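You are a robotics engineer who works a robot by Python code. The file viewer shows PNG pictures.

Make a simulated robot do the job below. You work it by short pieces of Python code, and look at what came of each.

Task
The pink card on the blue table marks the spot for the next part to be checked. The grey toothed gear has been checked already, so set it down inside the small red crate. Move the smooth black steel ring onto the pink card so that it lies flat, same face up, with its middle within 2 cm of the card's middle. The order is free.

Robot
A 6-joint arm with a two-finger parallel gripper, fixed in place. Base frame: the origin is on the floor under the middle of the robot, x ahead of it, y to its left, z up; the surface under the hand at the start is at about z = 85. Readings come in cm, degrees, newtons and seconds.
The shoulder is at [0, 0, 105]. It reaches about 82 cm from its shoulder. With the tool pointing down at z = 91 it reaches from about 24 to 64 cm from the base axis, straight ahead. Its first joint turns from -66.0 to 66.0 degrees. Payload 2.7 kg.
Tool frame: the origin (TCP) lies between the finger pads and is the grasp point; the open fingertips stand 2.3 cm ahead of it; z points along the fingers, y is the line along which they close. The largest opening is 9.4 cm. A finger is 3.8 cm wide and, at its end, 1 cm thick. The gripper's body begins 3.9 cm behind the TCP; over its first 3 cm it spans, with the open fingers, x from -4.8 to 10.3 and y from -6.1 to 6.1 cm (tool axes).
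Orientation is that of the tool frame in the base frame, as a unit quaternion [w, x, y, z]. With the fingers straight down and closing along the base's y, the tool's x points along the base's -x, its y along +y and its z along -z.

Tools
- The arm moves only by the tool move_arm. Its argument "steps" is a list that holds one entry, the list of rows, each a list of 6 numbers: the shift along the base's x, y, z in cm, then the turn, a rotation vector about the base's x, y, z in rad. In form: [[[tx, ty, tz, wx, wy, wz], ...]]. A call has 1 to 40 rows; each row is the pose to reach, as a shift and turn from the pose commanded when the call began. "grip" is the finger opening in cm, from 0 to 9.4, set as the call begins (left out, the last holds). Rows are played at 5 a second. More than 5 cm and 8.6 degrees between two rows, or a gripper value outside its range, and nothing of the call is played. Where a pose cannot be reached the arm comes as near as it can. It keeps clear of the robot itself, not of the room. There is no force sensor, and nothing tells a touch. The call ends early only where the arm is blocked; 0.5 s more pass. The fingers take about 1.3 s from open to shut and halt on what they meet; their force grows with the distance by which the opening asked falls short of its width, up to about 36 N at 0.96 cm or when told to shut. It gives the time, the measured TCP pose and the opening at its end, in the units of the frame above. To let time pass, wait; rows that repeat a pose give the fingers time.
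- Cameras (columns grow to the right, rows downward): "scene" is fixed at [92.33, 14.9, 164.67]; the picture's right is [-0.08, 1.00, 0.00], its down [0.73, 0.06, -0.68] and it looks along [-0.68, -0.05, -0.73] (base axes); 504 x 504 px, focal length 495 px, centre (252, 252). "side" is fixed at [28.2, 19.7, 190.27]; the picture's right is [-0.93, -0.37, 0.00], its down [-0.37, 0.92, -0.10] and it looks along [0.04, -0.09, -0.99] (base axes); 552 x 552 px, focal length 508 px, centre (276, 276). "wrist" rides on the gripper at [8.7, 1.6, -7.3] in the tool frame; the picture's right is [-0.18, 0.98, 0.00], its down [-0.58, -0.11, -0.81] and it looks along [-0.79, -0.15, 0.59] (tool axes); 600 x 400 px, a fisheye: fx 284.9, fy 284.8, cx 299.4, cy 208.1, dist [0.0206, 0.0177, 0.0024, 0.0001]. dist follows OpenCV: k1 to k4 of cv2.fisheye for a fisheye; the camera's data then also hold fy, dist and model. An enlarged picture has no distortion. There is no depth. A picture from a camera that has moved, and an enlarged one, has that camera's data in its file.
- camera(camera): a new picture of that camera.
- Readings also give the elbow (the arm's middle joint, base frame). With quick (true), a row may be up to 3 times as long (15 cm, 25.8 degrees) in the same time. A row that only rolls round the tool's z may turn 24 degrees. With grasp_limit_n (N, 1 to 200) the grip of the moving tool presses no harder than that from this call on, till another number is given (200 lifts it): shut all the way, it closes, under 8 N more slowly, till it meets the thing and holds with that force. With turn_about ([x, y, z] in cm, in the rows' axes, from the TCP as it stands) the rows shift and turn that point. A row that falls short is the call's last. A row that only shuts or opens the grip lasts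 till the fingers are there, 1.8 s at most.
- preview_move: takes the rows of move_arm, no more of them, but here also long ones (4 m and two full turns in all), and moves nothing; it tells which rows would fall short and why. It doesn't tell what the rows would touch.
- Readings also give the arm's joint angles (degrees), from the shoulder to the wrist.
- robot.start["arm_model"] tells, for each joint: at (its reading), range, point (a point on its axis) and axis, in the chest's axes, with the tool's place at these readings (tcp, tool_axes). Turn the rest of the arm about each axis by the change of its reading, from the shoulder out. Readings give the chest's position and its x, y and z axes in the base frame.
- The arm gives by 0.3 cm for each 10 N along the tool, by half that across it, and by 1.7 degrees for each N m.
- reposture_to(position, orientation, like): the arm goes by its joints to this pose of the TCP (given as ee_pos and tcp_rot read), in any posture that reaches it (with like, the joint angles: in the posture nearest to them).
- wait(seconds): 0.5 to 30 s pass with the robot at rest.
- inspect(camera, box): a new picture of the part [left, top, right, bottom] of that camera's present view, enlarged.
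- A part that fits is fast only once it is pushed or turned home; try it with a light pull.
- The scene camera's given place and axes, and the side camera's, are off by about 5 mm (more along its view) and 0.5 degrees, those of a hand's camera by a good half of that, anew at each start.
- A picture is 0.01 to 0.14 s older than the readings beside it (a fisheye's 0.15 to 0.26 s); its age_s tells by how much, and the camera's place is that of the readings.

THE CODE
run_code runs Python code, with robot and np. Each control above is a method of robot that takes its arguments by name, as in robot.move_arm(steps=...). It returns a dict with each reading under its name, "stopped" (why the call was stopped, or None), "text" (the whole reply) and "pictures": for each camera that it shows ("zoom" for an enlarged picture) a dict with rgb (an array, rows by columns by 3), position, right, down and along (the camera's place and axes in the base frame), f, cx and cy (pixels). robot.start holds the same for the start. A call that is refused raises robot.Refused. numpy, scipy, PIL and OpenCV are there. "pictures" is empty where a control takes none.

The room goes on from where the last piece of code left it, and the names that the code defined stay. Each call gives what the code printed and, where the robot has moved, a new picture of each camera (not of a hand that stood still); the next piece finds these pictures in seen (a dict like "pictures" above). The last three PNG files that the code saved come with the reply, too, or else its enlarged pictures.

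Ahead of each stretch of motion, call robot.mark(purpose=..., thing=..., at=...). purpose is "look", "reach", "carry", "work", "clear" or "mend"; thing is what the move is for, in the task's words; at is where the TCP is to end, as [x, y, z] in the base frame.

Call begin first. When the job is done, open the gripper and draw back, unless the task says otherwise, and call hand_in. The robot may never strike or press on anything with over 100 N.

Request:
begin()

```text
The code runs in /workdir/runs/start0.
time_s: 0.0
ee_pos: [33.51, 1.87, 114.14]
tcp_rot: [0.002, 0.001, 1.0, 0.0]
grip_width: 9.4
joint angles: [-11.5, -2.3, 0.0, 107.6, 0.0, 74.7, 11.5]
elbow: [1.57, 0.26, 137.07]
chest position: [0.01, -0.07, 104.95]
chest axes: [[1.0, 0.0, 0.0], [0.0, 1.0, 0.0], [0.0, 0.0, 1.0]]
at 0 s; pictures: scene, wrist, side
```

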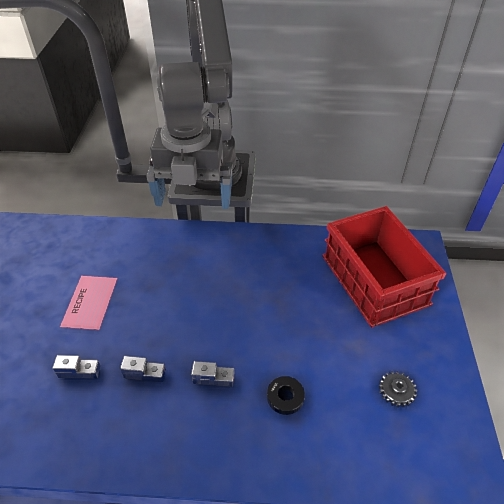

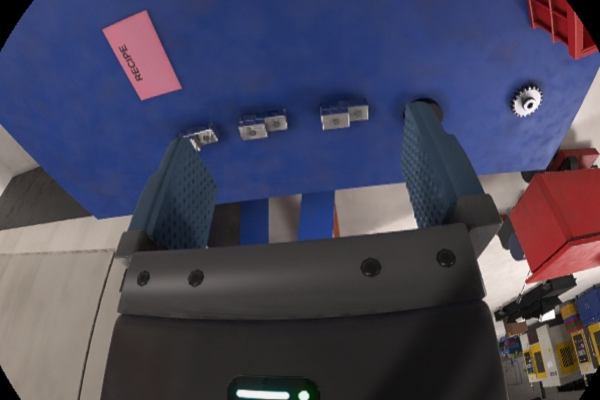

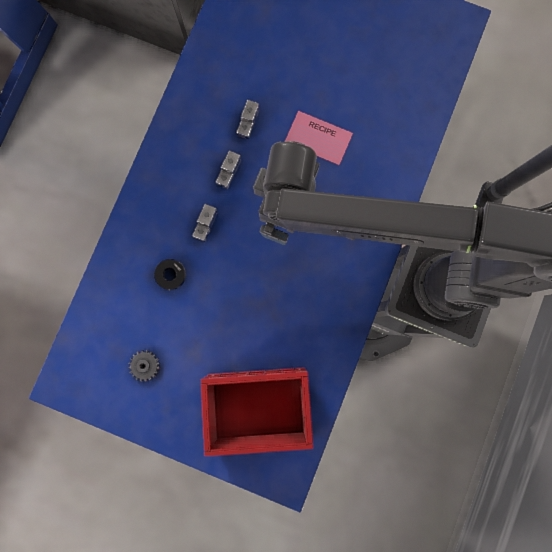

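```python
import numpy as np, cv2
from PIL import Image
S=robot.start
print({k:v for k,v in S.items() if k not in('pictures','text')})
for k,p in S['pictures'].items(): print(k,{a:b for a,b in p.items() if a!='rgb'})
Z={}
def zoom(name,cam,box):
    r=robot.inspect(camera=cam,box=box)
    p=r['pictures']['zoom']; Z[name]=p
    print(name,p['rgb'].shape,{a:b for a,b in p.items() if a!='rgb'})
    return p
zoom('ring_sc','scene',[246,355,326,435]);zoom('ring_si','side',[130,235,210,315]);zoom('gear_sc','scene',[358,348,438,428])
```

```text
{'stopped': None, 'time_s': 0.0, 'ee_pos': [33.51, 1.87, 114.14], 'tcp_rot': [0.002, 0.001, 1.0, 0.0], 'grip_width': 9.4, 'joint angles': [-11.5, -2.3, 0.0, 107.6, 0.0, 74.7, 11.5], 'elbow': [1.57, 0.26, 137.07], 'chest position': [0.01, -0.07, 104.95], 'chest axes': [[1.0, 0.0, 0.0], [0.0, 1.0, 0.0], [0.0, 0.0, 1.0]], 'arm_model': {'at': [-11.52, -2.29, 0.0, 107.57, 0.03, 74.65, 11.47], 'range': [[-64.0, 64.0], [-84.0, 118.0], [0.0, 0.0], [2.0, 147.0], [-164.0, 164.0], [-115.0, 115.0], [-172.0, 172.0]], 'point': [[0.0, 0.0, -11.7], [0.0, 0.0, 0.0], [-0.38, -0.08, 9.59], [1.51, 0.31, 32.09], [11.92, 2.43, 32.11], [33.46, 1.86, 26.37], [33.46, 1.86, 19.87]], 'axis': [[0.0, 0.0, -1.0], [-0.1997, 0.9799, 0.0], [0.0, 0.0, 0.0], [-0.1997, 0.9799, 0.0], [0.9452, 0.1926, -0.2636], [-0.1996, 0.9799, 0.0005], [0.001, 0.0007, -1.0]], 'slides': [False, False, False, False, False, False, False], 'tcp': [33.47, 1.87, 9.17], 'tool_axes': [[-1.0, -0.0007, -0.001], [-0.0007, 1.0, 0.0007], [0.001, 0.0007, -1.0]]}}
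scene {'position': array([ 92.33,  14.9 , 164.67]), 'right': array([-0.0751,  0.9972,  0.    ]), 'down': array([ 0.7322,  0.0552, -0.6789]), 'along': array([-0.6769, -0.051 , -0.7343]), 'f': 495.0, 'cx': 252.0, 'cy': 252.0, 'age_s': 0.073}
wrist {'position': array([ 24.91,   3.5 , 121.59]), 'right': array([0.1851, 0.9827, 0.0013]), 'down': array([ 0.5812, -0.1105,  0.8063]), 'along': array([ 0.7925, -0.1485, -0.5916]), 'f': 284.9, 'cx': 299.4, 'cy': 208.1, 'fy': 284.8, 'dist': array([0.0206, 0.0177, 0.0024, 0.0001]), 'model': 'fisheye', 'age_s': 0.217}
side {'position': array([ 28.2 ,  19.7 , 190.27]), 'right': array([-0.9291, -0.3698,  0.    ]), 'down': array([-0.3679,  0.9243, -0.1015]), 'along': array([ 0.0375, -0.0943, -0.9948]), 'f': 507.6, 'cx': 276.0, 'cy': 276.0, 'age_s': 0.083}
ring_sc (504, 504, 3) {'position': array([ 92.33,  14.9 , 164.67]), 'right': array([-0.0751,  0.9972,  0.    ]), 'down': array([ 0.7322,  0.0552, -0.6789]), 'along': array([-0.6769, -0.051 , -0.7343]), 'f': 3118.7, 'cx': 37.8, 'cy': -648.9, 'age_s': 0.073}
ring_si (552, 552, 3) {'position': array([ 28.2 ,  19.7 , 190.27]), 'right': array([-0.9291, -0.3698,  0.    ]), 'down': array([-0.3679,  0.9243, -0.1015]), 'along': array([ 0.0375, -0.0943, -0.9948]), 'f': 3502.5, 'cx': 1007.4, 'cy': 282.9, 'age_s': 0.083}
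gear_sc (504, 504, 3) {'position': array([ 92.33,  14.9 , 164.67]), 'right': array([-0.0751,  0.9972,  0.    ]), 'down': array([ 0.7322,  0.0552, -0.6789]), 'along': array([-0.6769, -0.051 , -0.7343]), 'f': 3118.7, 'cx': -667.8, 'cy': -604.8, 'age_s': 0.073}
at 0 s; pictures: 002_zoom.png, 003_zoom.png, 004_zoom.png
```

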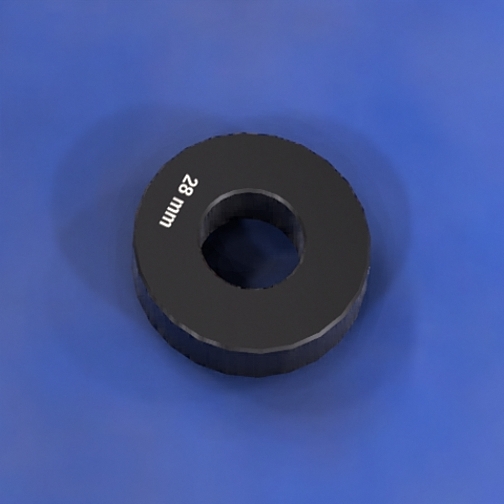

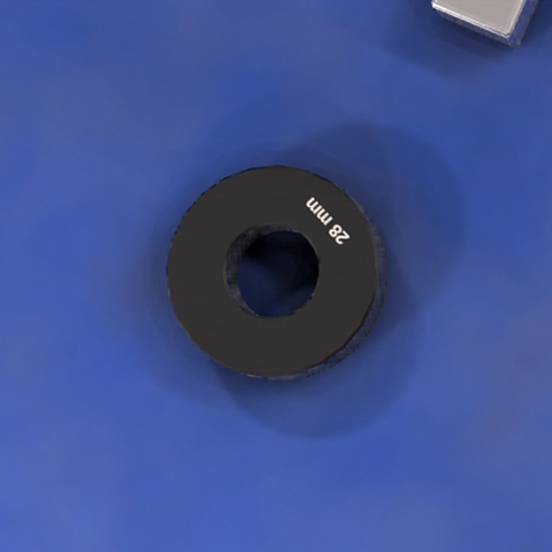

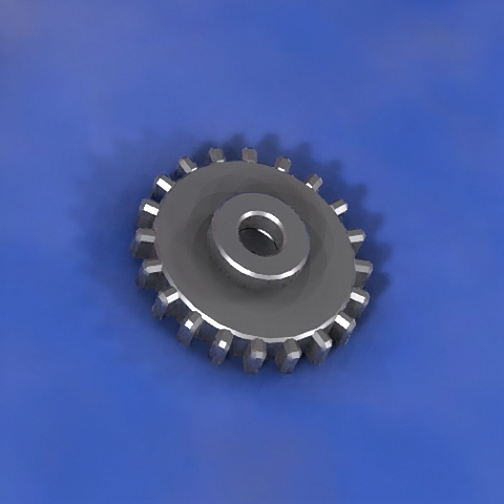

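```python
zoom('gear_si','side',[104,326,184,406]);zoom('card_sc','scene',[45,258,133,346]);zoom('card_si','side',[275,95,363,183])
```

```text
gear_si (552, 552, 3) {'position': array([ 28.2 ,  19.7 , 190.27]), 'right': array([-0.9291, -0.3698,  0.    ]), 'down': array([-0.3679,  0.9243, -0.1015]), 'along': array([ 0.0375, -0.0943, -0.9948]), 'f': 3502.5, 'cx': 1186.8, 'cy': -345.0, 'age_s': 0.083}
card_sc (504, 504, 3) {'position': array([ 92.33,  14.9 , 164.67]), 'right': array([-0.0751,  0.9972,  0.    ]), 'down': array([ 0.7322,  0.0552, -0.6789]), 'along': array([-0.6769, -0.051 , -0.7343]), 'f': 2835.2, 'cx': 1185.5, 'cy': -34.4, 'age_s': 0.073}
card_si (552, 552, 3) {'position': array([ 28.2 ,  19.7 , 190.27]), 'right': array([-0.9291, -0.3698,  0.    ]), 'down': array([-0.3679,  0.9243, -0.1015]), 'along': array([ 0.0375, -0.0943, -0.9948]), 'f': 3184.1, 'cx': 6.3, 'cy': 1135.4, 'age_s': 0.083}
at 0 s; pictures: 005_zoom.png, 006_zoom.png, 007_zoom.png
```

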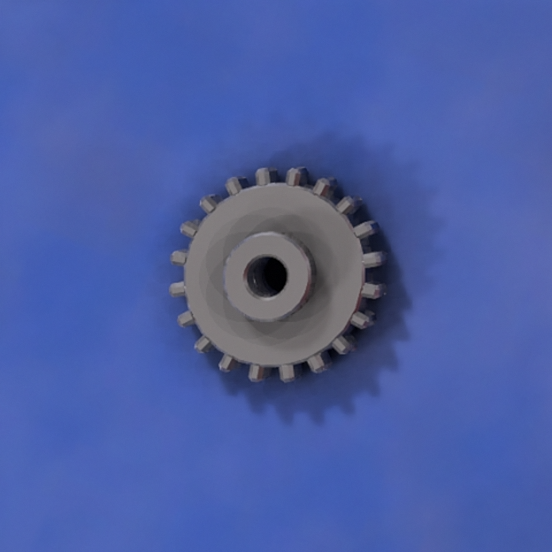

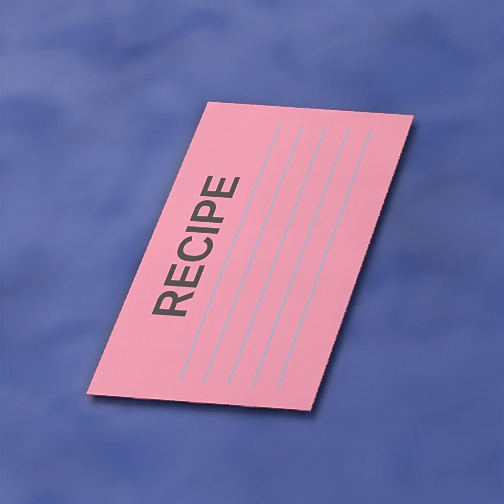

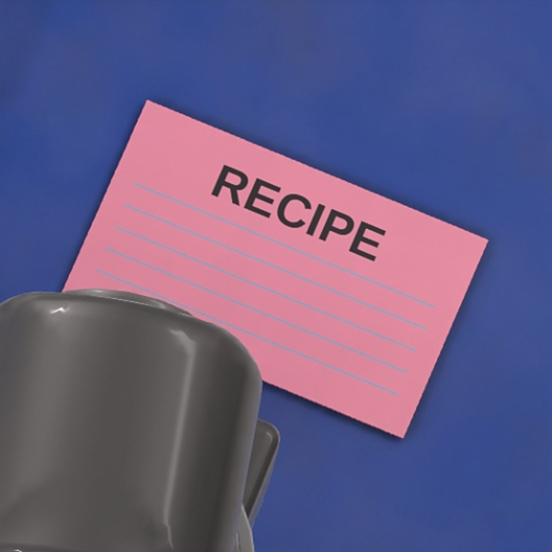

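```python
zoom('crate_sc','scene',[315,195,455,335]);zoom('crate_si','side',[188,343,328,483]);zoom('blocks_sc','scene',[40,270,250,480])
```

```text
crate_sc (504, 504, 3) {'position': array([ 92.33,  14.9 , 164.67]), 'right': array([-0.0751,  0.9972,  0.    ]), 'down': array([ 0.7322,  0.0552, -0.6789]), 'along': array([-0.6769, -0.051 , -0.7343]), 'f': 1782.1, 'cx': -226.8, 'cy': 205.2, 'age_s': 0.073}
crate_si (552, 552, 3) {'position': array([ 28.2 ,  19.7 , 190.27]), 'right': array([-0.9291, -0.3698,  0.    ]), 'down': array([-0.3679,  0.9243, -0.1015]), 'along': array([ 0.0375, -0.0943, -0.9948]), 'f': 2001.4, 'cx': 347.0, 'cy': -264.2, 'age_s': 0.083}
blocks_sc (504, 504, 3) {'position': array([ 92.33,  14.9 , 164.67]), 'right': array([-0.0751,  0.9972,  0.    ]), 'down': array([ 0.7322,  0.0552, -0.6789]), 'along': array([-0.6769, -0.051 , -0.7343]), 'f': 1188.1, 'cx': 508.8, 'cy': -43.2, 'age_s': 0.073}
at 0 s; pictures: 008_zoom.png, 009_zoom.png, 010_zoom.png
```

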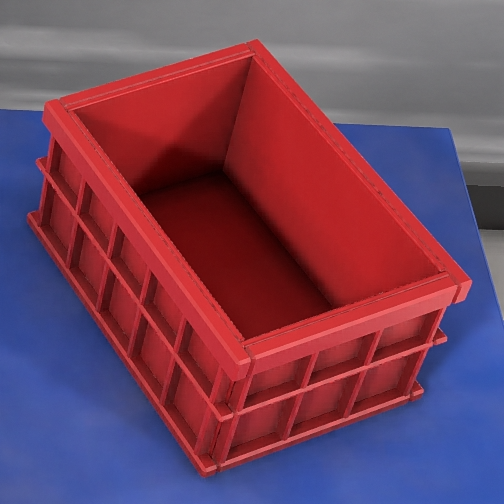

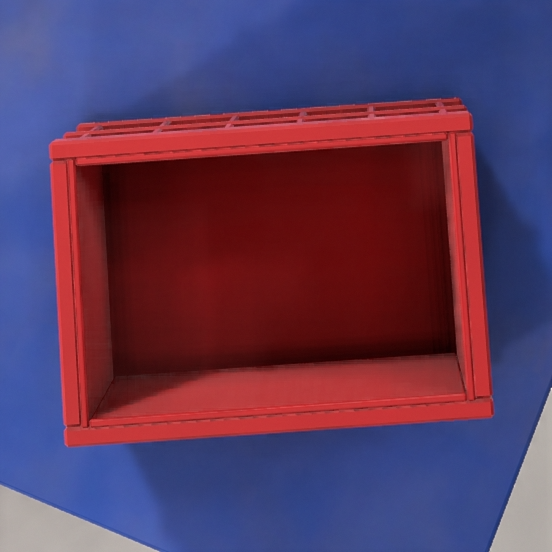

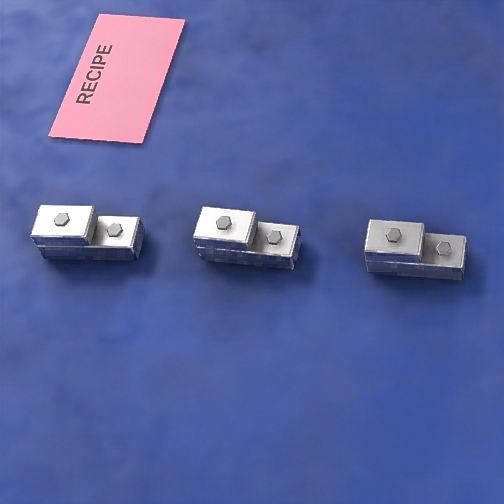

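```python
np.set_printoptions(precision=2,suppress=True)
def ray(p,u,v):
    if p.get('model')=='fisheye':
        K=np.array([[p['f'],0,p['cx']],[0,p['fy'],p['cy']],[0,0,1]])
        x,y=cv2.fisheye.undistortPoints(np.array([[[u,v]]],float),K,np.array(p['dist']))[0,0]
    else: x=(u-p['cx'])/p['f'];y=(v-p['cy'])/p['f']
    d=p['right']*x+p['down']*y+p['along']
    return np.array(p['position']),d/np.linalg.norm(d)
def onz(p,u,v,z):
    o,d=ray(p,u,v);return o+d*(z-o[2])/d[2]
def tri(*obs):
    A=np.zeros((3,3));b=np.zeros(3);rs=[ray(*o) for o in obs]
    for o,d in rs:
        M=np.eye(3)-np.outer(d,d);A+=M;b+=M@o
    X=np.linalg.solve(A,b)
    return X,np.array([np.linalg.norm(np.cross(X-o,d)) for o,d in rs])
def proj(p,X):
    d=np.array(X,float)-p['position'];c=np.array([d@p['right'],d@p['down'],d@p['along']])
    if p.get('model')=='fisheye':
        K=np.array([[p['f'],0,p['cx']],[0,p['fy'],p['cy']],[0,0,1]])
        return cv2.fisheye.projectPoints(c.reshape(1,1,3),np.zeros(3),np.zeros(3),K,np.array(p['dist']))[0].ravel()
    return np.array([p['cx']+p['f']*c[0]/c[2],p['cy']+p['f']*c[1]/c[2]])
W0=S['pictures']['wrist']
print('ring',tri((Z['ring_sc'],252,240),(Z['ring_si'],272,271)))
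print('gear hub',tri((Z['gear_sc'],260,232),(Z['gear_si'],265,277)))
print('gear hub w',tri((Z['gear_sc'],260,232),(Z['gear_si'],265,277),(W0,532,103)))
print('gear disc',tri((Z['gear_sc'],254,250),(Z['gear_si'],273,275)))
for a,b,c in [((86,394),(147,100),(141,100)),((208,101),(489,239),(103,29)),((414,115),(403,438),(146,10))]:
    print('card',tri((Z['card_sc'],*a),(Z['card_si'],*b)),tri((Z['card_sc'],*a),(Z['card_si'],*b),(W0,*c)), tri((Z['card_sc'],*a),(W0,*c)),tri((Z['card_si'],*b),(W0,*c)))
print('card4',tri((Z['card_sc'],313,411),(W0,182,89)))
for a,b in [((73,110),(443,140)),((252,56),(467,400)),((441,272),(89,419)),((246,340),(76,166))]:
    print('crate in',tri((Z['crate_sc'],*a),(Z['crate_si'],*b)))
print('floor',tri((Z['crate_sc'],224,170),(Z['crate_si'],456,353)))
for uv in [(133,245),(371,245),(252,133),(252,348)]: print(onz(Z['ring_sc'],*uv,87))
for uv in [(167,271),(377,271),(272,166),(272,376),(224,271),(319,271)]: print(onz(Z['ring_si'],*uv,87))
for uv in [(169,275),(385,275),(275,166),(275,383),(224,277),(308,277)]: print(onz(Z['gear_si'],*uv,86))
zoom('card_w','wrist',[85,0,200,115]);zoom('gear_w','wrist',[495,70,560,135]);zoom('ring_w','wrist',[390,75,455,140])
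```

```text
ring (array([52.55, 17.67, 86.71]), array([0.03, 0.03]))
gear hub (array([50.14, 36.69, 87.78]), array([0.07, 0.07]))
gear hub w (array([49.86, 36.92, 87.4 ]), array([0.08, 0.42, 0.49]))
gear disc (array([50.16, 36.72, 86.8 ]), array([0.08, 0.08]))
card (array([ 41.  , -25.82,  84.62]), array([0.32, 0.32])) (array([ 41.08, -25.66,  84.54]), array([0.49, 0.19, 0.37])) (array([ 41.15, -25.73,  84.57]), array([0.42, 0.42])) (array([ 41.08, -25.41,  84.47]), array([0.16, 0.16]))
card (array([ 28.26, -25.51,  84.83]), array([0.38, 0.38])) (array([ 28.25, -25.42,  84.44]), array([0.65, 0.14, 0.51])) (array([ 28.24, -25.52,  84.42]), array([0.58, 0.58])) (array([ 28.34, -25.74,  83.26]), array([0.12, 0.12]))
card (array([ 28.48, -17.77,  85.01]), array([0.35, 0.35])) (array([ 28.47, -17.62,  84.75]), array([0.59, 0.12, 0.47])) (array([ 28.47, -17.69,  84.74]), array([0.53, 0.53])) (array([ 28.56, -17.95,  83.3 ]), array([0.12, 0.12]))
card4 (array([ 41.39, -17.79,  84.89]), array([0.41, 0.41]))
crate in (array([20.62, 26.37, 95.97]), array([0.26, 0.26]))
crate in (array([15.28, 36.82, 95.86]), array([0.35, 0.35]))
crate in (array([31.09, 44.28, 96.01]), array([0.04, 0.04]))
crate in (array([36.03, 34.04, 95.71]), array([0.03, 0.03]))
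floor (array([15.39, 36.76, 86.6 ]), array([0.18, 0.18]))
[53.09 14.5  87.  ]
[52.61 20.87 87.  ]
[49.53 17.59 87.  ]
[55.75 17.77 87.  ]
[55.37 18.8  87.  ]
[49.59 16.49 87.  ]
[53.71 14.75 87.  ]
[51.27 20.52 87.  ]
[53.8  18.17 87.  ]
[51.19 17.13 87.  ]
[53.15 37.9  86.  ]
[47.25 35.55 86.  ]
[51.51 33.83 86.  ]
[49.03 39.62 86.  ]
[51.63 37.36 86.  ]
[49.33 36.44 86.  ]
card_w (600, 600, 3) {'position': array([ 24.91,   3.5 , 121.59]), 'right': array([0.19, 0.98, 0.  ]), 'down': array([ 0.58, -0.11,  0.81]), 'along': array([ 0.79, -0.15, -0.59]), 'f': 790.9, 'cx': 897.0, 'cy': 874.6, 'age_s': 0.217}
gear_w (600, 600, 3) {'position': array([ 24.91,   3.5 , 121.59]), 'right': array([0.19, 0.98, 0.  ]), 'down': array([ 0.58, -0.11,  0.81]), 'along': array([ 0.79, -0.15, -0.59]), 'f': 1115.4, 'cx': -919.1, 'cy': 874.1, 'age_s': 0.217}
ring_w (600, 600, 3) {'position': array([ 24.91,   3.5 , 121.59]), 'right': array([0.19, 0.98, 0.  ]), 'down': array([ 0.58, -0.11,  0.81]), 'along': array([ 0.79, -0.15, -0.59]), 'f': 1899.5, 'cx': -635.8, 'cy': 1067.4, 'age_s': 0.217}
at 0 s; pictures: 011_zoom.png, 012_zoom.png, 013_zoom.png
```

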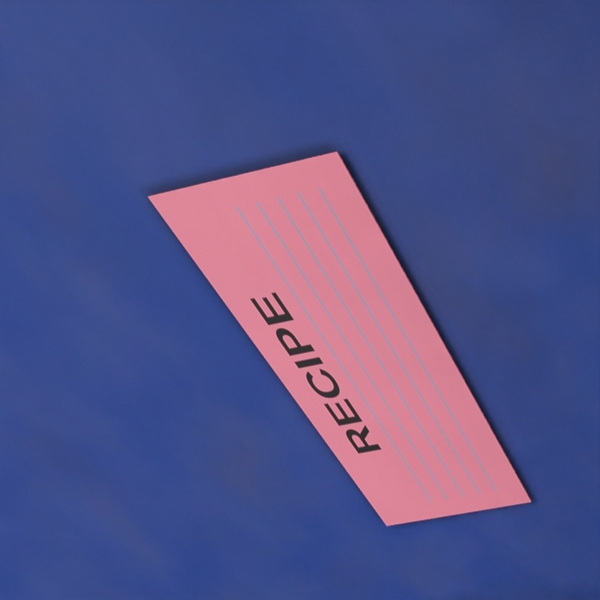

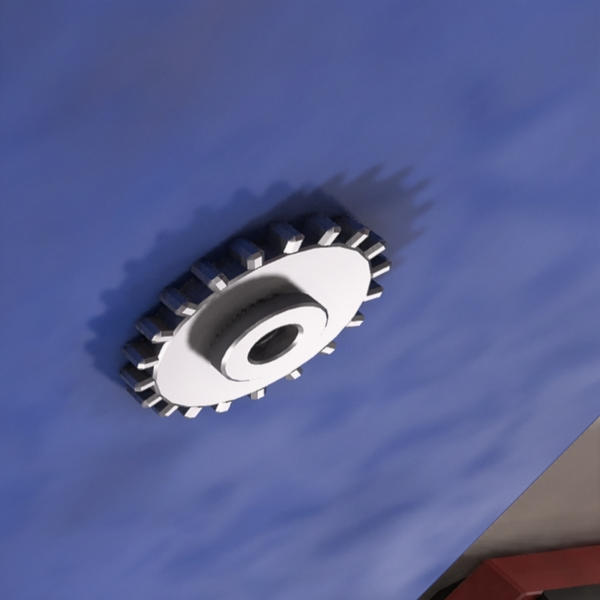

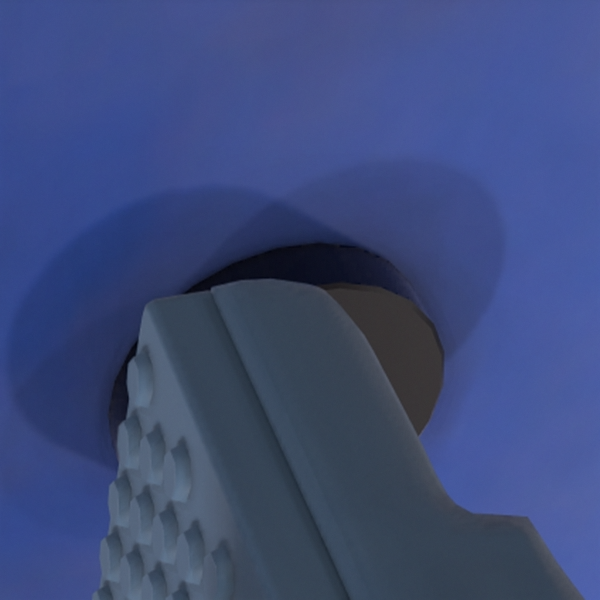

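```python
zoom('g_sc','scene',[132,100,252,220]);zoom('g_si','side',[230,135,350,255]);zoom('g_sc2','scene',[90,10,310,230])
```

```text
g_sc (504, 504, 3) {'position': array([ 92.33,  14.9 , 164.67]), 'right': array([-0.08,  1.  ,  0.  ]), 'down': array([ 0.73,  0.06, -0.68]), 'along': array([-0.68, -0.05, -0.73]), 'f': 2079.1, 'cx': 504.0, 'cy': 638.4, 'age_s': 0.073}
g_si (552, 552, 3) {'position': array([ 28.2 ,  19.7 , 190.27]), 'right': array([-0.93, -0.37,  0.  ]), 'down': array([-0.37,  0.92, -0.1 ]), 'along': array([ 0.04, -0.09, -0.99]), 'f': 2335.0, 'cx': 211.6, 'cy': 648.6, 'age_s': 0.083}
g_sc2 (504, 504, 3) {'position': array([ 92.33,  14.9 , 164.67]), 'right': array([-0.08,  1.  ,  0.  ]), 'down': array([ 0.73,  0.06, -0.68]), 'along': array([-0.68, -0.05, -0.73]), 'f': 1134.1, 'cx': 371.1, 'cy': 554.4, 'age_s': 0.073}
at 0 s; pictures: 014_zoom.png, 015_zoom.png, 016_zoom.png
```

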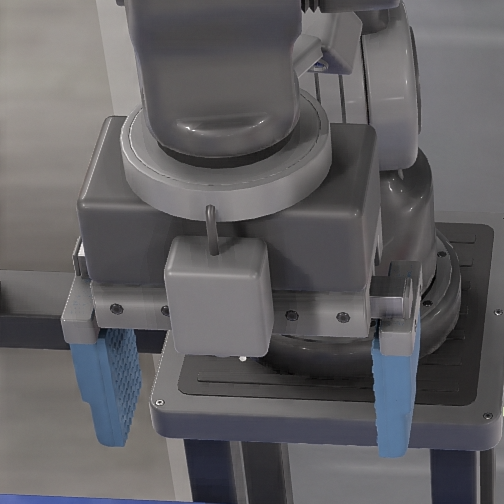

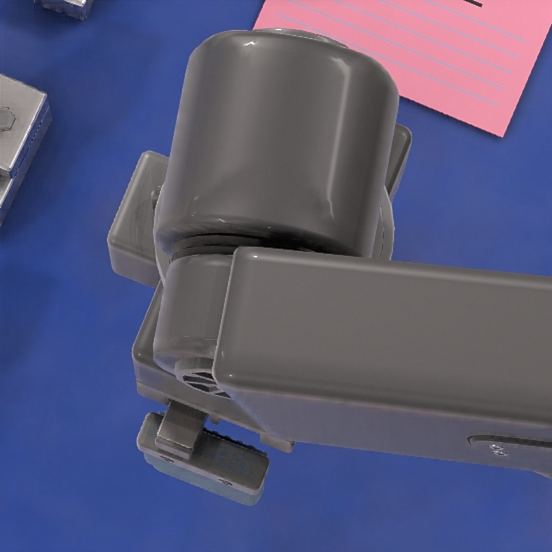

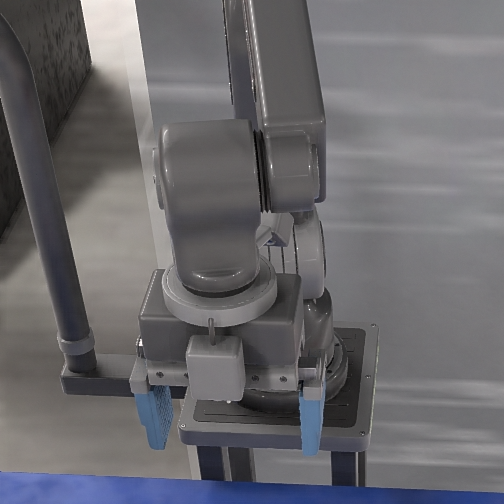

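```python
from scipy.spatial.transform import Rotation as Rot
from scipy.interpolate import CubicSpline, BPoly
R0=Rot.from_quat([0,1,0,0])
def Ryaw(yaw,tilt=0): return Rot.from_euler('z',yaw,degrees=True)*Rot.from_euler('y',tilt,degrees=True)*R0
def qrot(q): return Rot.from_quat([q[1],q[2],q[3],q[0]])
cmd={'p':np.array(S['ee_pos'],float),'R':qrot(S['tcp_rot'])}
LOG=[]
def plan(ctrl,R1,vmax=3.8,nmin=3,rot_span=(0,1)):
    """Bezier path from the commanded pose via control points; eased speed"""
    P=np.array([cmd['p']]+[np.array(c,float) for c in ctrl])
    bp=BPoly(P[:,None,:],[0,1]); t=np.linspace(0,1,600); X=bp(t)
    s=np.r_[0,np.cumsum(np.linalg.norm(np.diff(X,axis=0),axis=1))];L=s[-1]
    rv=(R1*cmd['R'].inv()).as_rotvec()
    n=max(nmin,int(np.ceil(1.5*L/vmax)),int(np.ceil(1.5*np.degrees(np.linalg.norm(rv))/7/(rot_span[1]-rot_span[0]))))
    rows=[]
    for i in range(1,n+1):
        u=i/n;e=3*u*u-2*u**3
        p=np.array([np.interp(e*L,s,X[:,k]) for k in range(3)])
        w=np.clip((u-rot_span[0])/(rot_span[1]-rot_span[0]),0,1);w=3*w*w-2*w**3
        rows.append(list(map(float,np.r_[p-cmd['p'],rv*w])))
    return rows
def play(rows,**kw):
    r=robot.move_arm(steps=[rows],**kw)
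    cmd['p']=cmd['p']+np.array(rows[-1][:3]);cmd['R']=Rot.from_rotvec(rows[-1][3:])*cmd['R']
    LOG.append(r)
    print('stopped',r['stopped'],'t',r['time_s'],'pos',r['ee_pos'],'cmd',cmd['p'],'rot err',np.degrees((qrot(r['tcp_rot'])*cmd['R'].inv()).as_rotvec()),'grip',r['grip_width'],r['joint angles'])
    return r
print(robot.preview_move(steps=[plan([[50.1,36.7,96.5]],Ryaw(26))])['text'])
print(robot.preview_move(steps=[plan([[50.1,36.7,87.5]],Ryaw(26))])['text'])
print(robot.preview_move(steps=[plan([[50.1,36.7,103]],Ryaw(26))])['text'])
rows=plan([[42,15,112],[50.1,36.7,106],[50.1,36.7,96.5]],Ryaw(26))
pv=robot.preview_move(steps=[rows]);print(pv)
```

```text
every row is in reach
every row is in reach
every row is in reach
{'stopped': None, 'text': 'every row is in reach', 'every row is in reach': '', 'pictures': {}}
at 0 s; pictures: scene, wrist, side
```

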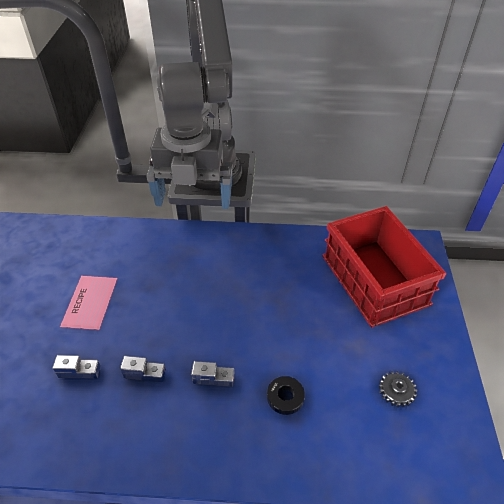

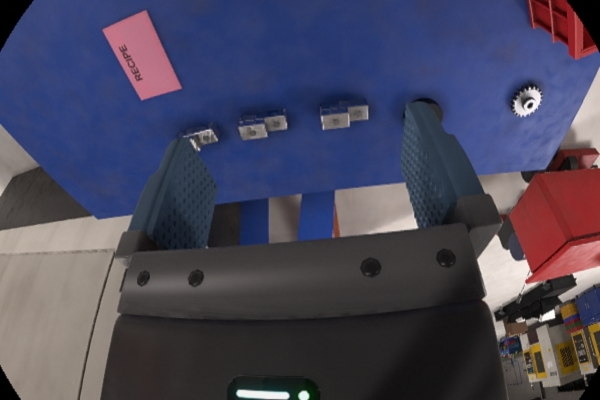

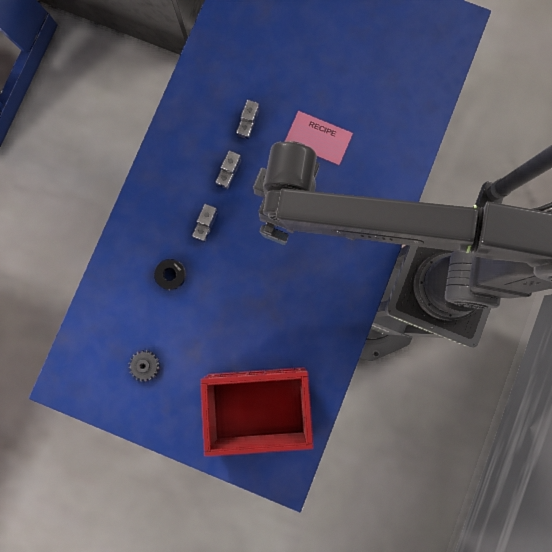

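```python
zoom('blocks_w','wrist',[225,45,380,200]);zoom('blocks_si','side',[150,95,300,245]);zoom('crate_w','wrist',[510,0,600,90])
```

```text
blocks_w (600, 600, 3) {'position': array([ 24.91,   3.5 , 121.59]), 'right': array([0.19, 0.98, 0.  ]), 'down': array([ 0.58, -0.11,  0.81]), 'along': array([ 0.79, -0.15, -0.59]), 'f': 956.5, 'cx': 287.4, 'cy': 627.2, 'age_s': 0.217}
blocks_si (552, 552, 3) {'position': array([ 28.2 ,  19.7 , 190.27]), 'right': array([-0.93, -0.37,  0.  ]), 'down': array([-0.37,  0.92, -0.1 ]), 'along': array([ 0.04, -0.09, -0.99]), 'f': 1868.0, 'cx': 463.7, 'cy': 666.1, 'age_s': 0.083}
crate_w (600, 600, 3) {'position': array([ 24.91,   3.5 , 121.59]), 'right': array([0.19, 0.98, 0.  ]), 'down': array([ 0.58, -0.11,  0.81]), 'along': array([ 0.79, -0.15, -0.59]), 'f': 372.3, 'cx': -198.6, 'cy': 798.2, 'age_s': 0.217}
at 0 s; pictures: 022_zoom.png, 023_zoom.png, 024_zoom.png
```

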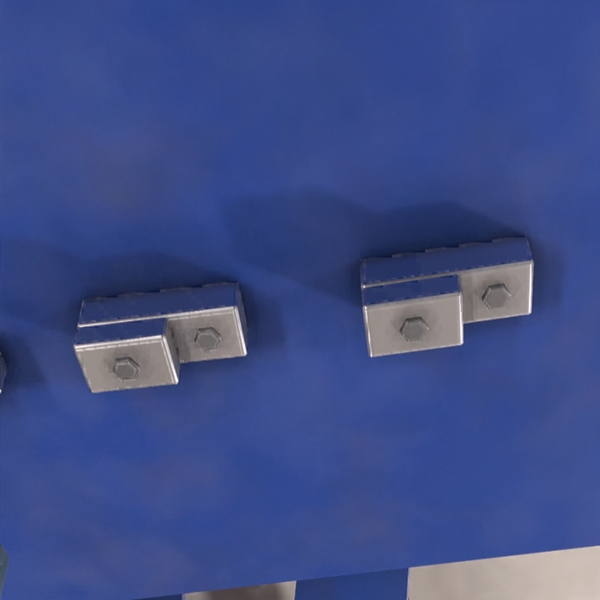

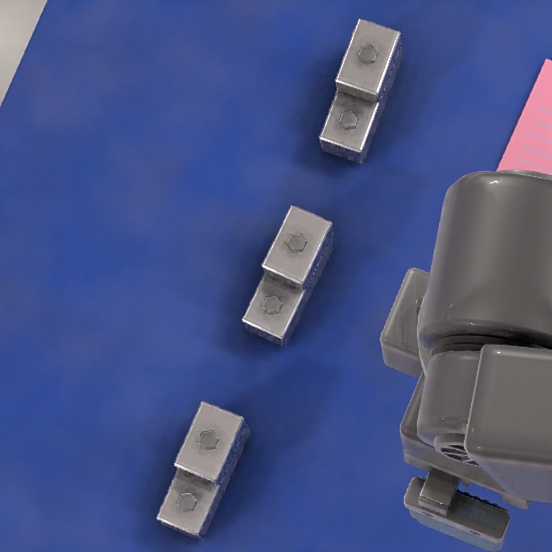

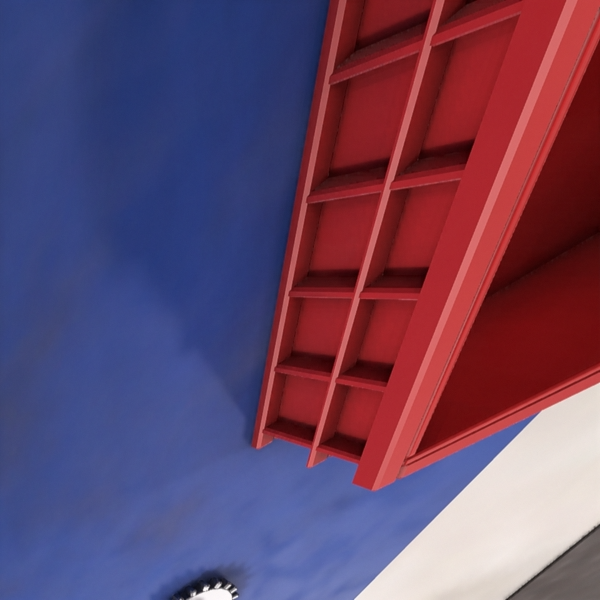

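```python
rows=plan([[42,15,112],[50.1,36.7,106],[50.1,36.7,95.5]],Ryaw(26))
robot.mark(purpose='reach',thing='grey toothed gear',at=[50.1,36.7,95.5])
r=play(rows,grip=5.0)
```

```text
stopped None t 4.0 pos [50.04, 36.68, 95.5] cmd [50.1 36.7 95.5] rot err [-0.16  0.2  -0.12] grip 4.99 [-40.8, 64.4, 0.0, 37.0, 0.0, 79.0, 14.8]
at 4 s; pictures: scene, wrist, side
```

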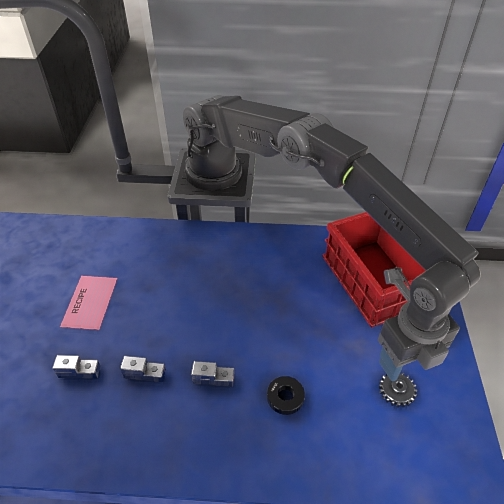

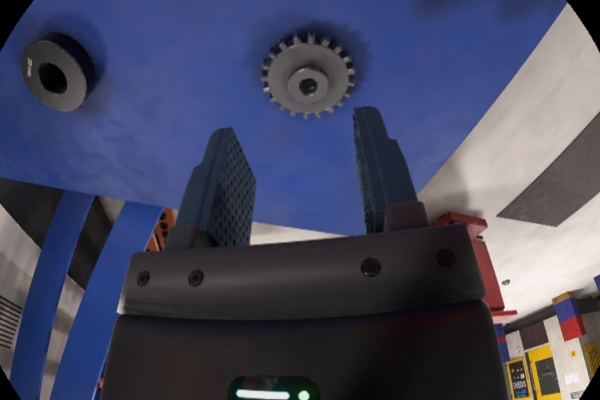

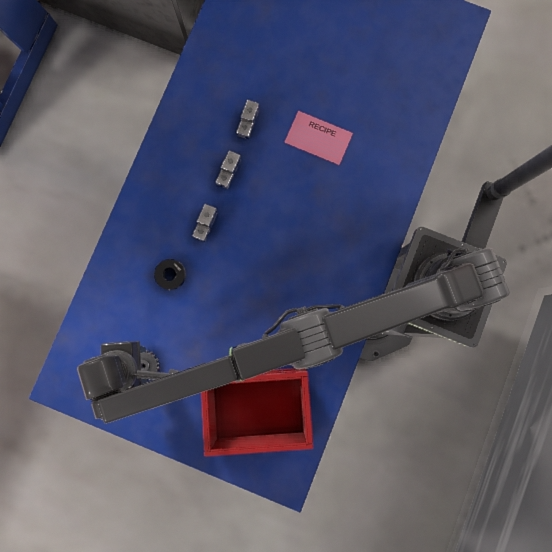

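```python
W1=seen['wrist'];print({a:b for a,b in W1.items() if a!='rgb'})
zoom('gear_w1','wrist',[253,22,363,132]);zoom('ring_w1','wrist',[10,22,110,122]);zoom('g_sc3','scene',[350,255,490,410])
```

```text
{'position': array([ 41.73,  34.5 , 102.91]), 'right': array([-0.27,  0.96, -0.  ]), 'down': array([0.57, 0.16, 0.8 ]), 'along': array([ 0.77,  0.21, -0.6 ]), 'f': 284.9, 'cx': 299.4, 'cy': 208.1, 'fy': 284.8, 'dist': array([0.02, 0.02, 0.  , 0.  ]), 'model': 'fisheye', 'age_s': 0.202}
gear_w1 (600, 600, 3) {'position': array([ 41.73,  34.5 , 102.91]), 'right': array([-0.27,  0.96, -0.  ]), 'down': array([0.57, 0.16, 0.8 ]), 'along': array([ 0.77,  0.21, -0.6 ]), 'f': 1215.4, 'cx': 255.6, 'cy': 932.1, 'age_s': 0.202}
ring_w1 (600, 600, 3) {'position': array([ 41.73,  34.5 , 102.91]), 'right': array([-0.27,  0.96, -0.  ]), 'down': array([0.57, 0.16, 0.8 ]), 'along': array([ 0.77,  0.21, -0.6 ]), 'f': 336.7, 'cx': 721.8, 'cy': 721.8, 'age_s': 0.202}
g_sc3 (504, 504, 3) {'position': array([ 92.33,  14.9 , 164.67]), 'right': array([-0.08,  1.  ,  0.  ]), 'down': array([ 0.73,  0.06, -0.68]), 'along': array([-0.68, -0.05, -0.73]), 'f': 1609.7, 'cx': -294.3, 'cy': -9.8, 'age_s': 0.092}
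at 4 s; pictures: 027_zoom.png, 028_zoom.png, 029_zoom.png
```

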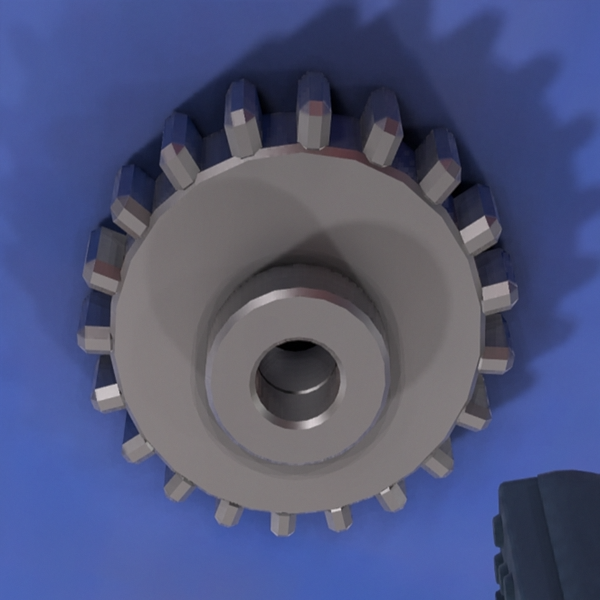

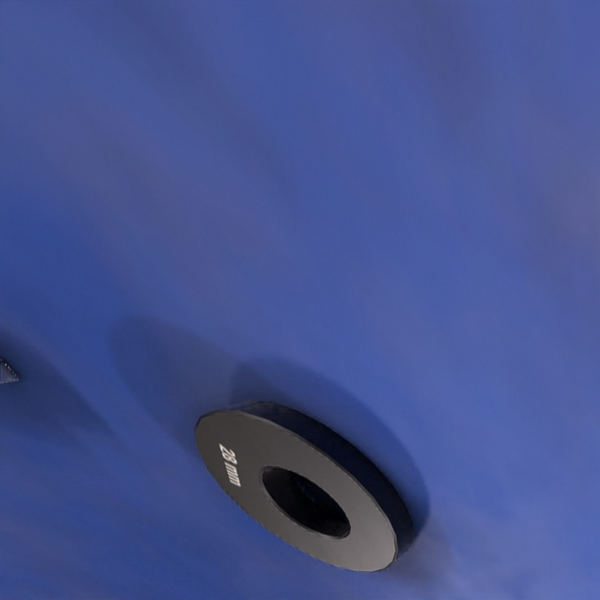

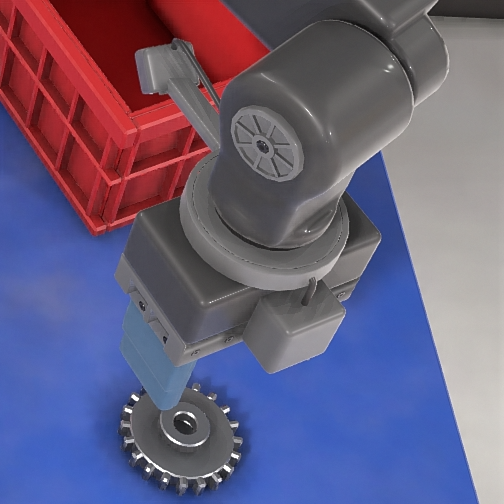

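```python
zoom('g_si3','side',[70,315,190,435]);zoom('card_si2','side',[275,95,363,183]);zoom('fing_w1','wrist',[180,80,430,260])
```

```text
g_si3 (552, 552, 3) {'position': array([ 28.2 ,  19.7 , 190.27]), 'right': array([-0.93, -0.37,  0.  ]), 'down': array([-0.37,  0.92, -0.1 ]), 'along': array([ 0.04, -0.09, -0.99]), 'f': 2335.0, 'cx': 947.6, 'cy': -179.4, 'age_s': 0.102}
card_si2 (552, 552, 3) {'position': array([ 28.2 ,  19.7 , 190.27]), 'right': array([-0.93, -0.37,  0.  ]), 'down': array([-0.37,  0.92, -0.1 ]), 'along': array([ 0.04, -0.09, -0.99]), 'f': 3184.1, 'cx': 6.3, 'cy': 1135.4, 'age_s': 0.102}
fing_w1 (600, 600, 3) {'position': array([ 41.73,  34.5 , 102.91]), 'right': array([-0.27,  0.96, -0.  ]), 'down': array([0.57, 0.16, 0.8 ]), 'along': array([ 0.77,  0.21, -0.6 ]), 'f': 599.6, 'cx': 284.6, 'cy': 395.4, 'age_s': 0.202}
at 4 s; pictures: 030_zoom.png, 031_zoom.png, 032_zoom.png
```

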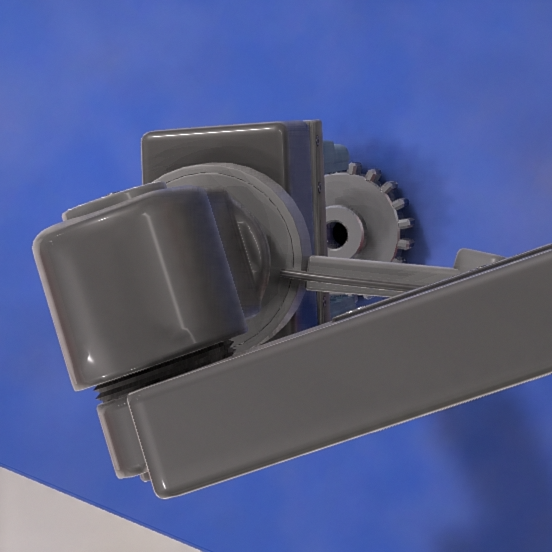

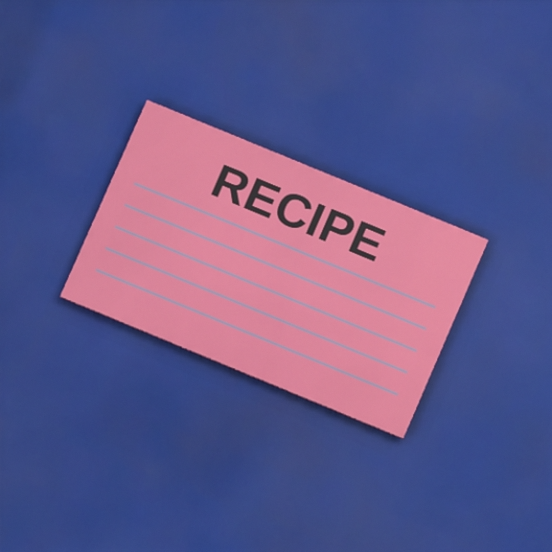

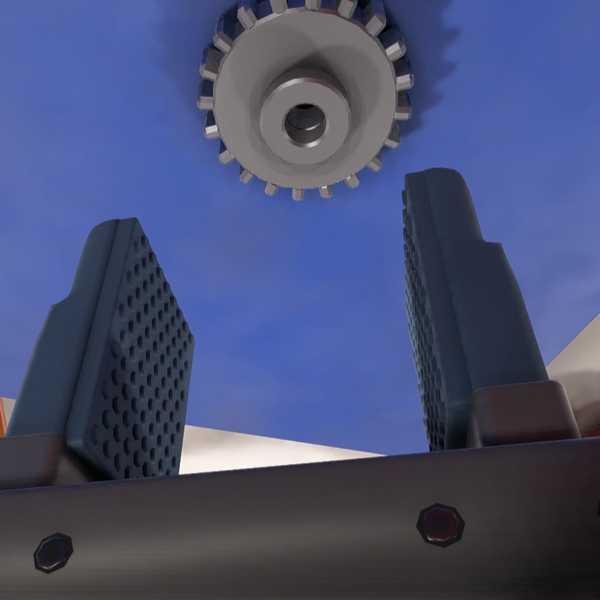

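```python
from scipy.optimize import least_squares
poses={0:(np.array(S['ee_pos']),qrot(S['tcp_rot'])),1:(np.array(LOG[0]['ee_pos']),qrot(LOG[0]['tcp_rot']))}
def kind(p):
    if np.allclose(p['position'],S['pictures']['scene']['position']): return 0
    if np.allclose(p['position'],S['pictures']['side']['position']): return 1
    return 2
def corr(p,x):
    k=kind(p);d=x[6*k:6*k+6];q=dict(p)
    B=np.array([p['right'],p['down'],p['along']]).T
    u,_,vt=np.linalg.svd(B);B=u@vt
    q['position']=p['position']+B@d[:3]
    B2=B@Rot.from_rotvec(np.radians(d[3:])).as_matrix()
    q['right'],q['down'],q['along']=B2.T
    return q
OBS={
 'c1':[('card_sc',86,394.5),('card_si2',147,99.5),('card_w',387,526.5)],
 'c2':[('card_sc',208,101.5),('card_si2',489,239.5),('card_w',147.5,197)],
 'c3':[('card_sc',414,115),('card_si2',403,438),('card_w',337,151.5)],
 'c4':[('card_sc',313,411),('card_si2',60.5,297),('card_w',531,502)],
 'b1':[('blocks_sc',61.5,218.5),('blocks_si',368,53)],
 'b2':[('blocks_sc',114.5,229.5),('blocks_si',348,119)],
 'b3':[('blocks_sc',223,222),('blocks_si',296,242),('blocks_w',126,370)],
 'b4':[('blocks_sc',274,237),('blocks_si',272.5,304),('blocks_w',207,340)],
 'b5':[('blocks_sc',393.5,234.5),('blocks_si',208,439),('blocks_w',414,330)],
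 'b6':[('blocks_sc',443.5,248),('blocks_si',187,502),('blocks_w',497,297)],
 'hub':[('gear_sc',260,232.5),('gear_si',265.5,277),('gear_w',275,344),('gear_w1',298,384)],
 'disc':[('gear_sc',254,249.5),('gear_si',274,275),('gear_w1',298.5,338)],
 'ring':[('ring_sc',252,239),('ring_si',272,271),('ring_w1',305,500)],
 'k1':[('crate_sc',73,110),('crate_si',443,140)],
 'k2':[('crate_sc',252,56),('crate_si',467,400)],
 'k3':[('crate_sc',441,272),('crate_si',89,419)],
 'k4':[('crate_sc',246,340),('crate_si',76,166),('crate_w',416,453)],
 'f2':[('crate_sc',224,170),('crate_si',456,353)],
}
# points fixed to the tool: (pic, pose idx, tool xyz, u, v)
TOOLOBS=[('fing_w1',1,[1.9,-2.5,2.3],135,218),('fing_w1',1,[1.9,2.5,2.3],405,174),('fing_w1',1,[-1.9,-2.5,2.3],194,336)]
def BA(OBS,TOOLOBS=[],extra=None,verbose=True):
    names=list(OBS)
    X0=np.concatenate([tri(*[(Z[o[0]],o[1],o[2]) for o in OBS[n]])[0] for n in names])
    sig=np.array([.4,.4,.7,.4,.4,.4]*2+[.22,.22,.4,.25,.25,.25])
    def f(x):
        res=list(x[:18]/sig);P=dict(zip(names,x[18:].reshape(-1,3)));C={}
        def cc(n):
            if n not in C:C[n]=corr(Z[n],x)
            return C[n]
        for n in names:
            for o in OBS[n]:
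                oo,d=ray(cc(o[0]),o[1],o[2]);res+=list(np.cross(P[n]-oo,d)/0.06)
        for n,i,t,u,v in TOOLOBS:
            oo,d=ray(cc(n),u,v);res+=list(np.cross(poses[i][0]+poses[i][1].apply(t)-oo,d)/0.12)
        for a in['c2','c3','c4']:res.append((P[a][2]-P['c1'][2])/.03)
        for a in['k2','k3','k4']:res.append((P[a][2]-P['k1'][2])/.05)
        for a,b in[('b1','b3'),('b3','b5'),('b2','b4'),('b4','b6')]:res.append((P[a][2]-P[b][2])/.03)
        res+=list((P['hub']-P['disc'])[:2]/.03)
        if extra:res+=extra(P)
        return np.array(res)
    s=least_squares(f,np.r_[np.zeros(18),X0],loss='soft_l1')
    cov=np.linalg.inv(s.jac.T@s.jac);sd=np.sqrt(np.diag(cov))
    P=dict(zip(names,s.x[18:].reshape(-1,3)))
    if verbose:
        print('cost',s.cost,len(s.fun));print(s.x[:18].reshape(3,6))
        for n,e in zip(names,sd[18:].reshape(-1,3)):print(n,P[n],e)
        print('card',np.linalg.norm(P['c1']-P['c2']),np.linalg.norm(P['c3']-P['c2']),sum(P['c%d'%i] for i in(1,2,3,4))/4)
    return s.x[:18],P
xc,P=BA(OBS)
for n,i,t,u,v in TOOLOBS: print(proj(corr(Z[n],xc),poses[i][0]+poses[i][1].apply(t)),proj(Z[n],poses[i][0]+poses[i][1].apply(t)),u,v)
```

```text
cost 12.03556872356228 177
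[[ 0.08  0.34  0.49 -0.01  0.37  0.54]
 [-0.04  0.09 -0.51 -0.1  -0.01 -0.29]
 [-0.1   0.06 -0.   -0.02 -0.08 -0.22]]
c1 [ 41.08 -25.12  85.1 ] [0.35 0.3  0.35]
c2 [ 28.33 -24.86  85.1 ] [0.32 0.29 0.35]
c3 [ 28.51 -17.22  85.1 ] [0.31 0.26 0.35]
c4 [ 41.23 -17.45  85.1 ] [0.34 0.27 0.35]
b1 [ 50.17 -20.13  88.52] [0.36 0.28 0.32]
b2 [ 50.04 -16.62  87.1 ] [0.36 0.27 0.32]
b3 [49.73 -8.4  88.52] [0.34 0.25 0.32]
b4 [49.89 -4.92 87.1 ] [0.34 0.24 0.32]
b5 [49.95  3.9  88.52] [0.32 0.22 0.32]
b6 [49.99  7.43 87.1 ] [0.32 0.22 0.32]
hub [50.21 37.24 86.94] [0.3  0.19 0.33]
disc [50.2  37.25 85.91] [0.3  0.19 0.34]
ring [52.63 18.07 86.31] [0.31 0.21 0.31]
k1 [20.33 26.96 94.89] [0.23 0.17 0.32]
k2 [14.95 37.5  94.87] [0.22 0.19 0.33]
k3 [30.93 45.07 94.89] [0.24 0.18 0.33]
k4 [35.99 34.63 94.89] [0.25 0.17 0.32]
f2 [15.   37.51 85.37] [0.23 0.18 0.4 ]
card 12.749999094088835 7.643457794529727 [ 34.79 -21.16  85.1 ]
[142.24 209.6 ] [135.13 213.15] 135 218
[405.19 168.17] [397.65 171.01] 405 174
[199.98 339.42] [194.53 342.22] 194 336
at 4 s; pictures: none, as the robot has not moved
```

```python
zoom('tc_sc','scene',[420,210,480,270]);zoom('tc_si','side',[270,440,350,520]);zoom('ring_w1b','wrist',[22,30,102,115])
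```

```text
tc_sc (504, 504, 3) {'position': array([ 92.33,  14.9 , 164.67]), 'right': array([-0.08,  1.  ,  0.  ]), 'down': array([ 0.73,  0.06, -0.68]), 'along': array([-0.68, -0.05, -0.73]), 'f': 4158.3, 'cx': -1411.2, 'cy': 352.8, 'age_s': 0.092}
tc_si (552, 552, 3) {'position': array([ 28.2 ,  19.7 , 190.27]), 'right': array([-0.93, -0.37,  0.  ]), 'down': array([-0.37,  0.92, -0.1 ]), 'along': array([ 0.04, -0.09, -0.99]), 'f': 3502.5, 'cx': 41.4, 'cy': -1131.6, 'age_s': 0.102}
ring_w1b (600, 600, 3) {'position': array([ 41.73,  34.5 , 102.91]), 'right': array([-0.27,  0.96, -0.  ]), 'down': array([0.57, 0.16, 0.8 ]), 'along': array([ 0.77,  0.21, -0.6 ]), 'f': 755.8, 'cx': 1240.0, 'cy': 849.0, 'age_s': 0.202}
at 4 s; pictures: 033_zoom.png, 034_zoom.png, 035_zoom.png
```

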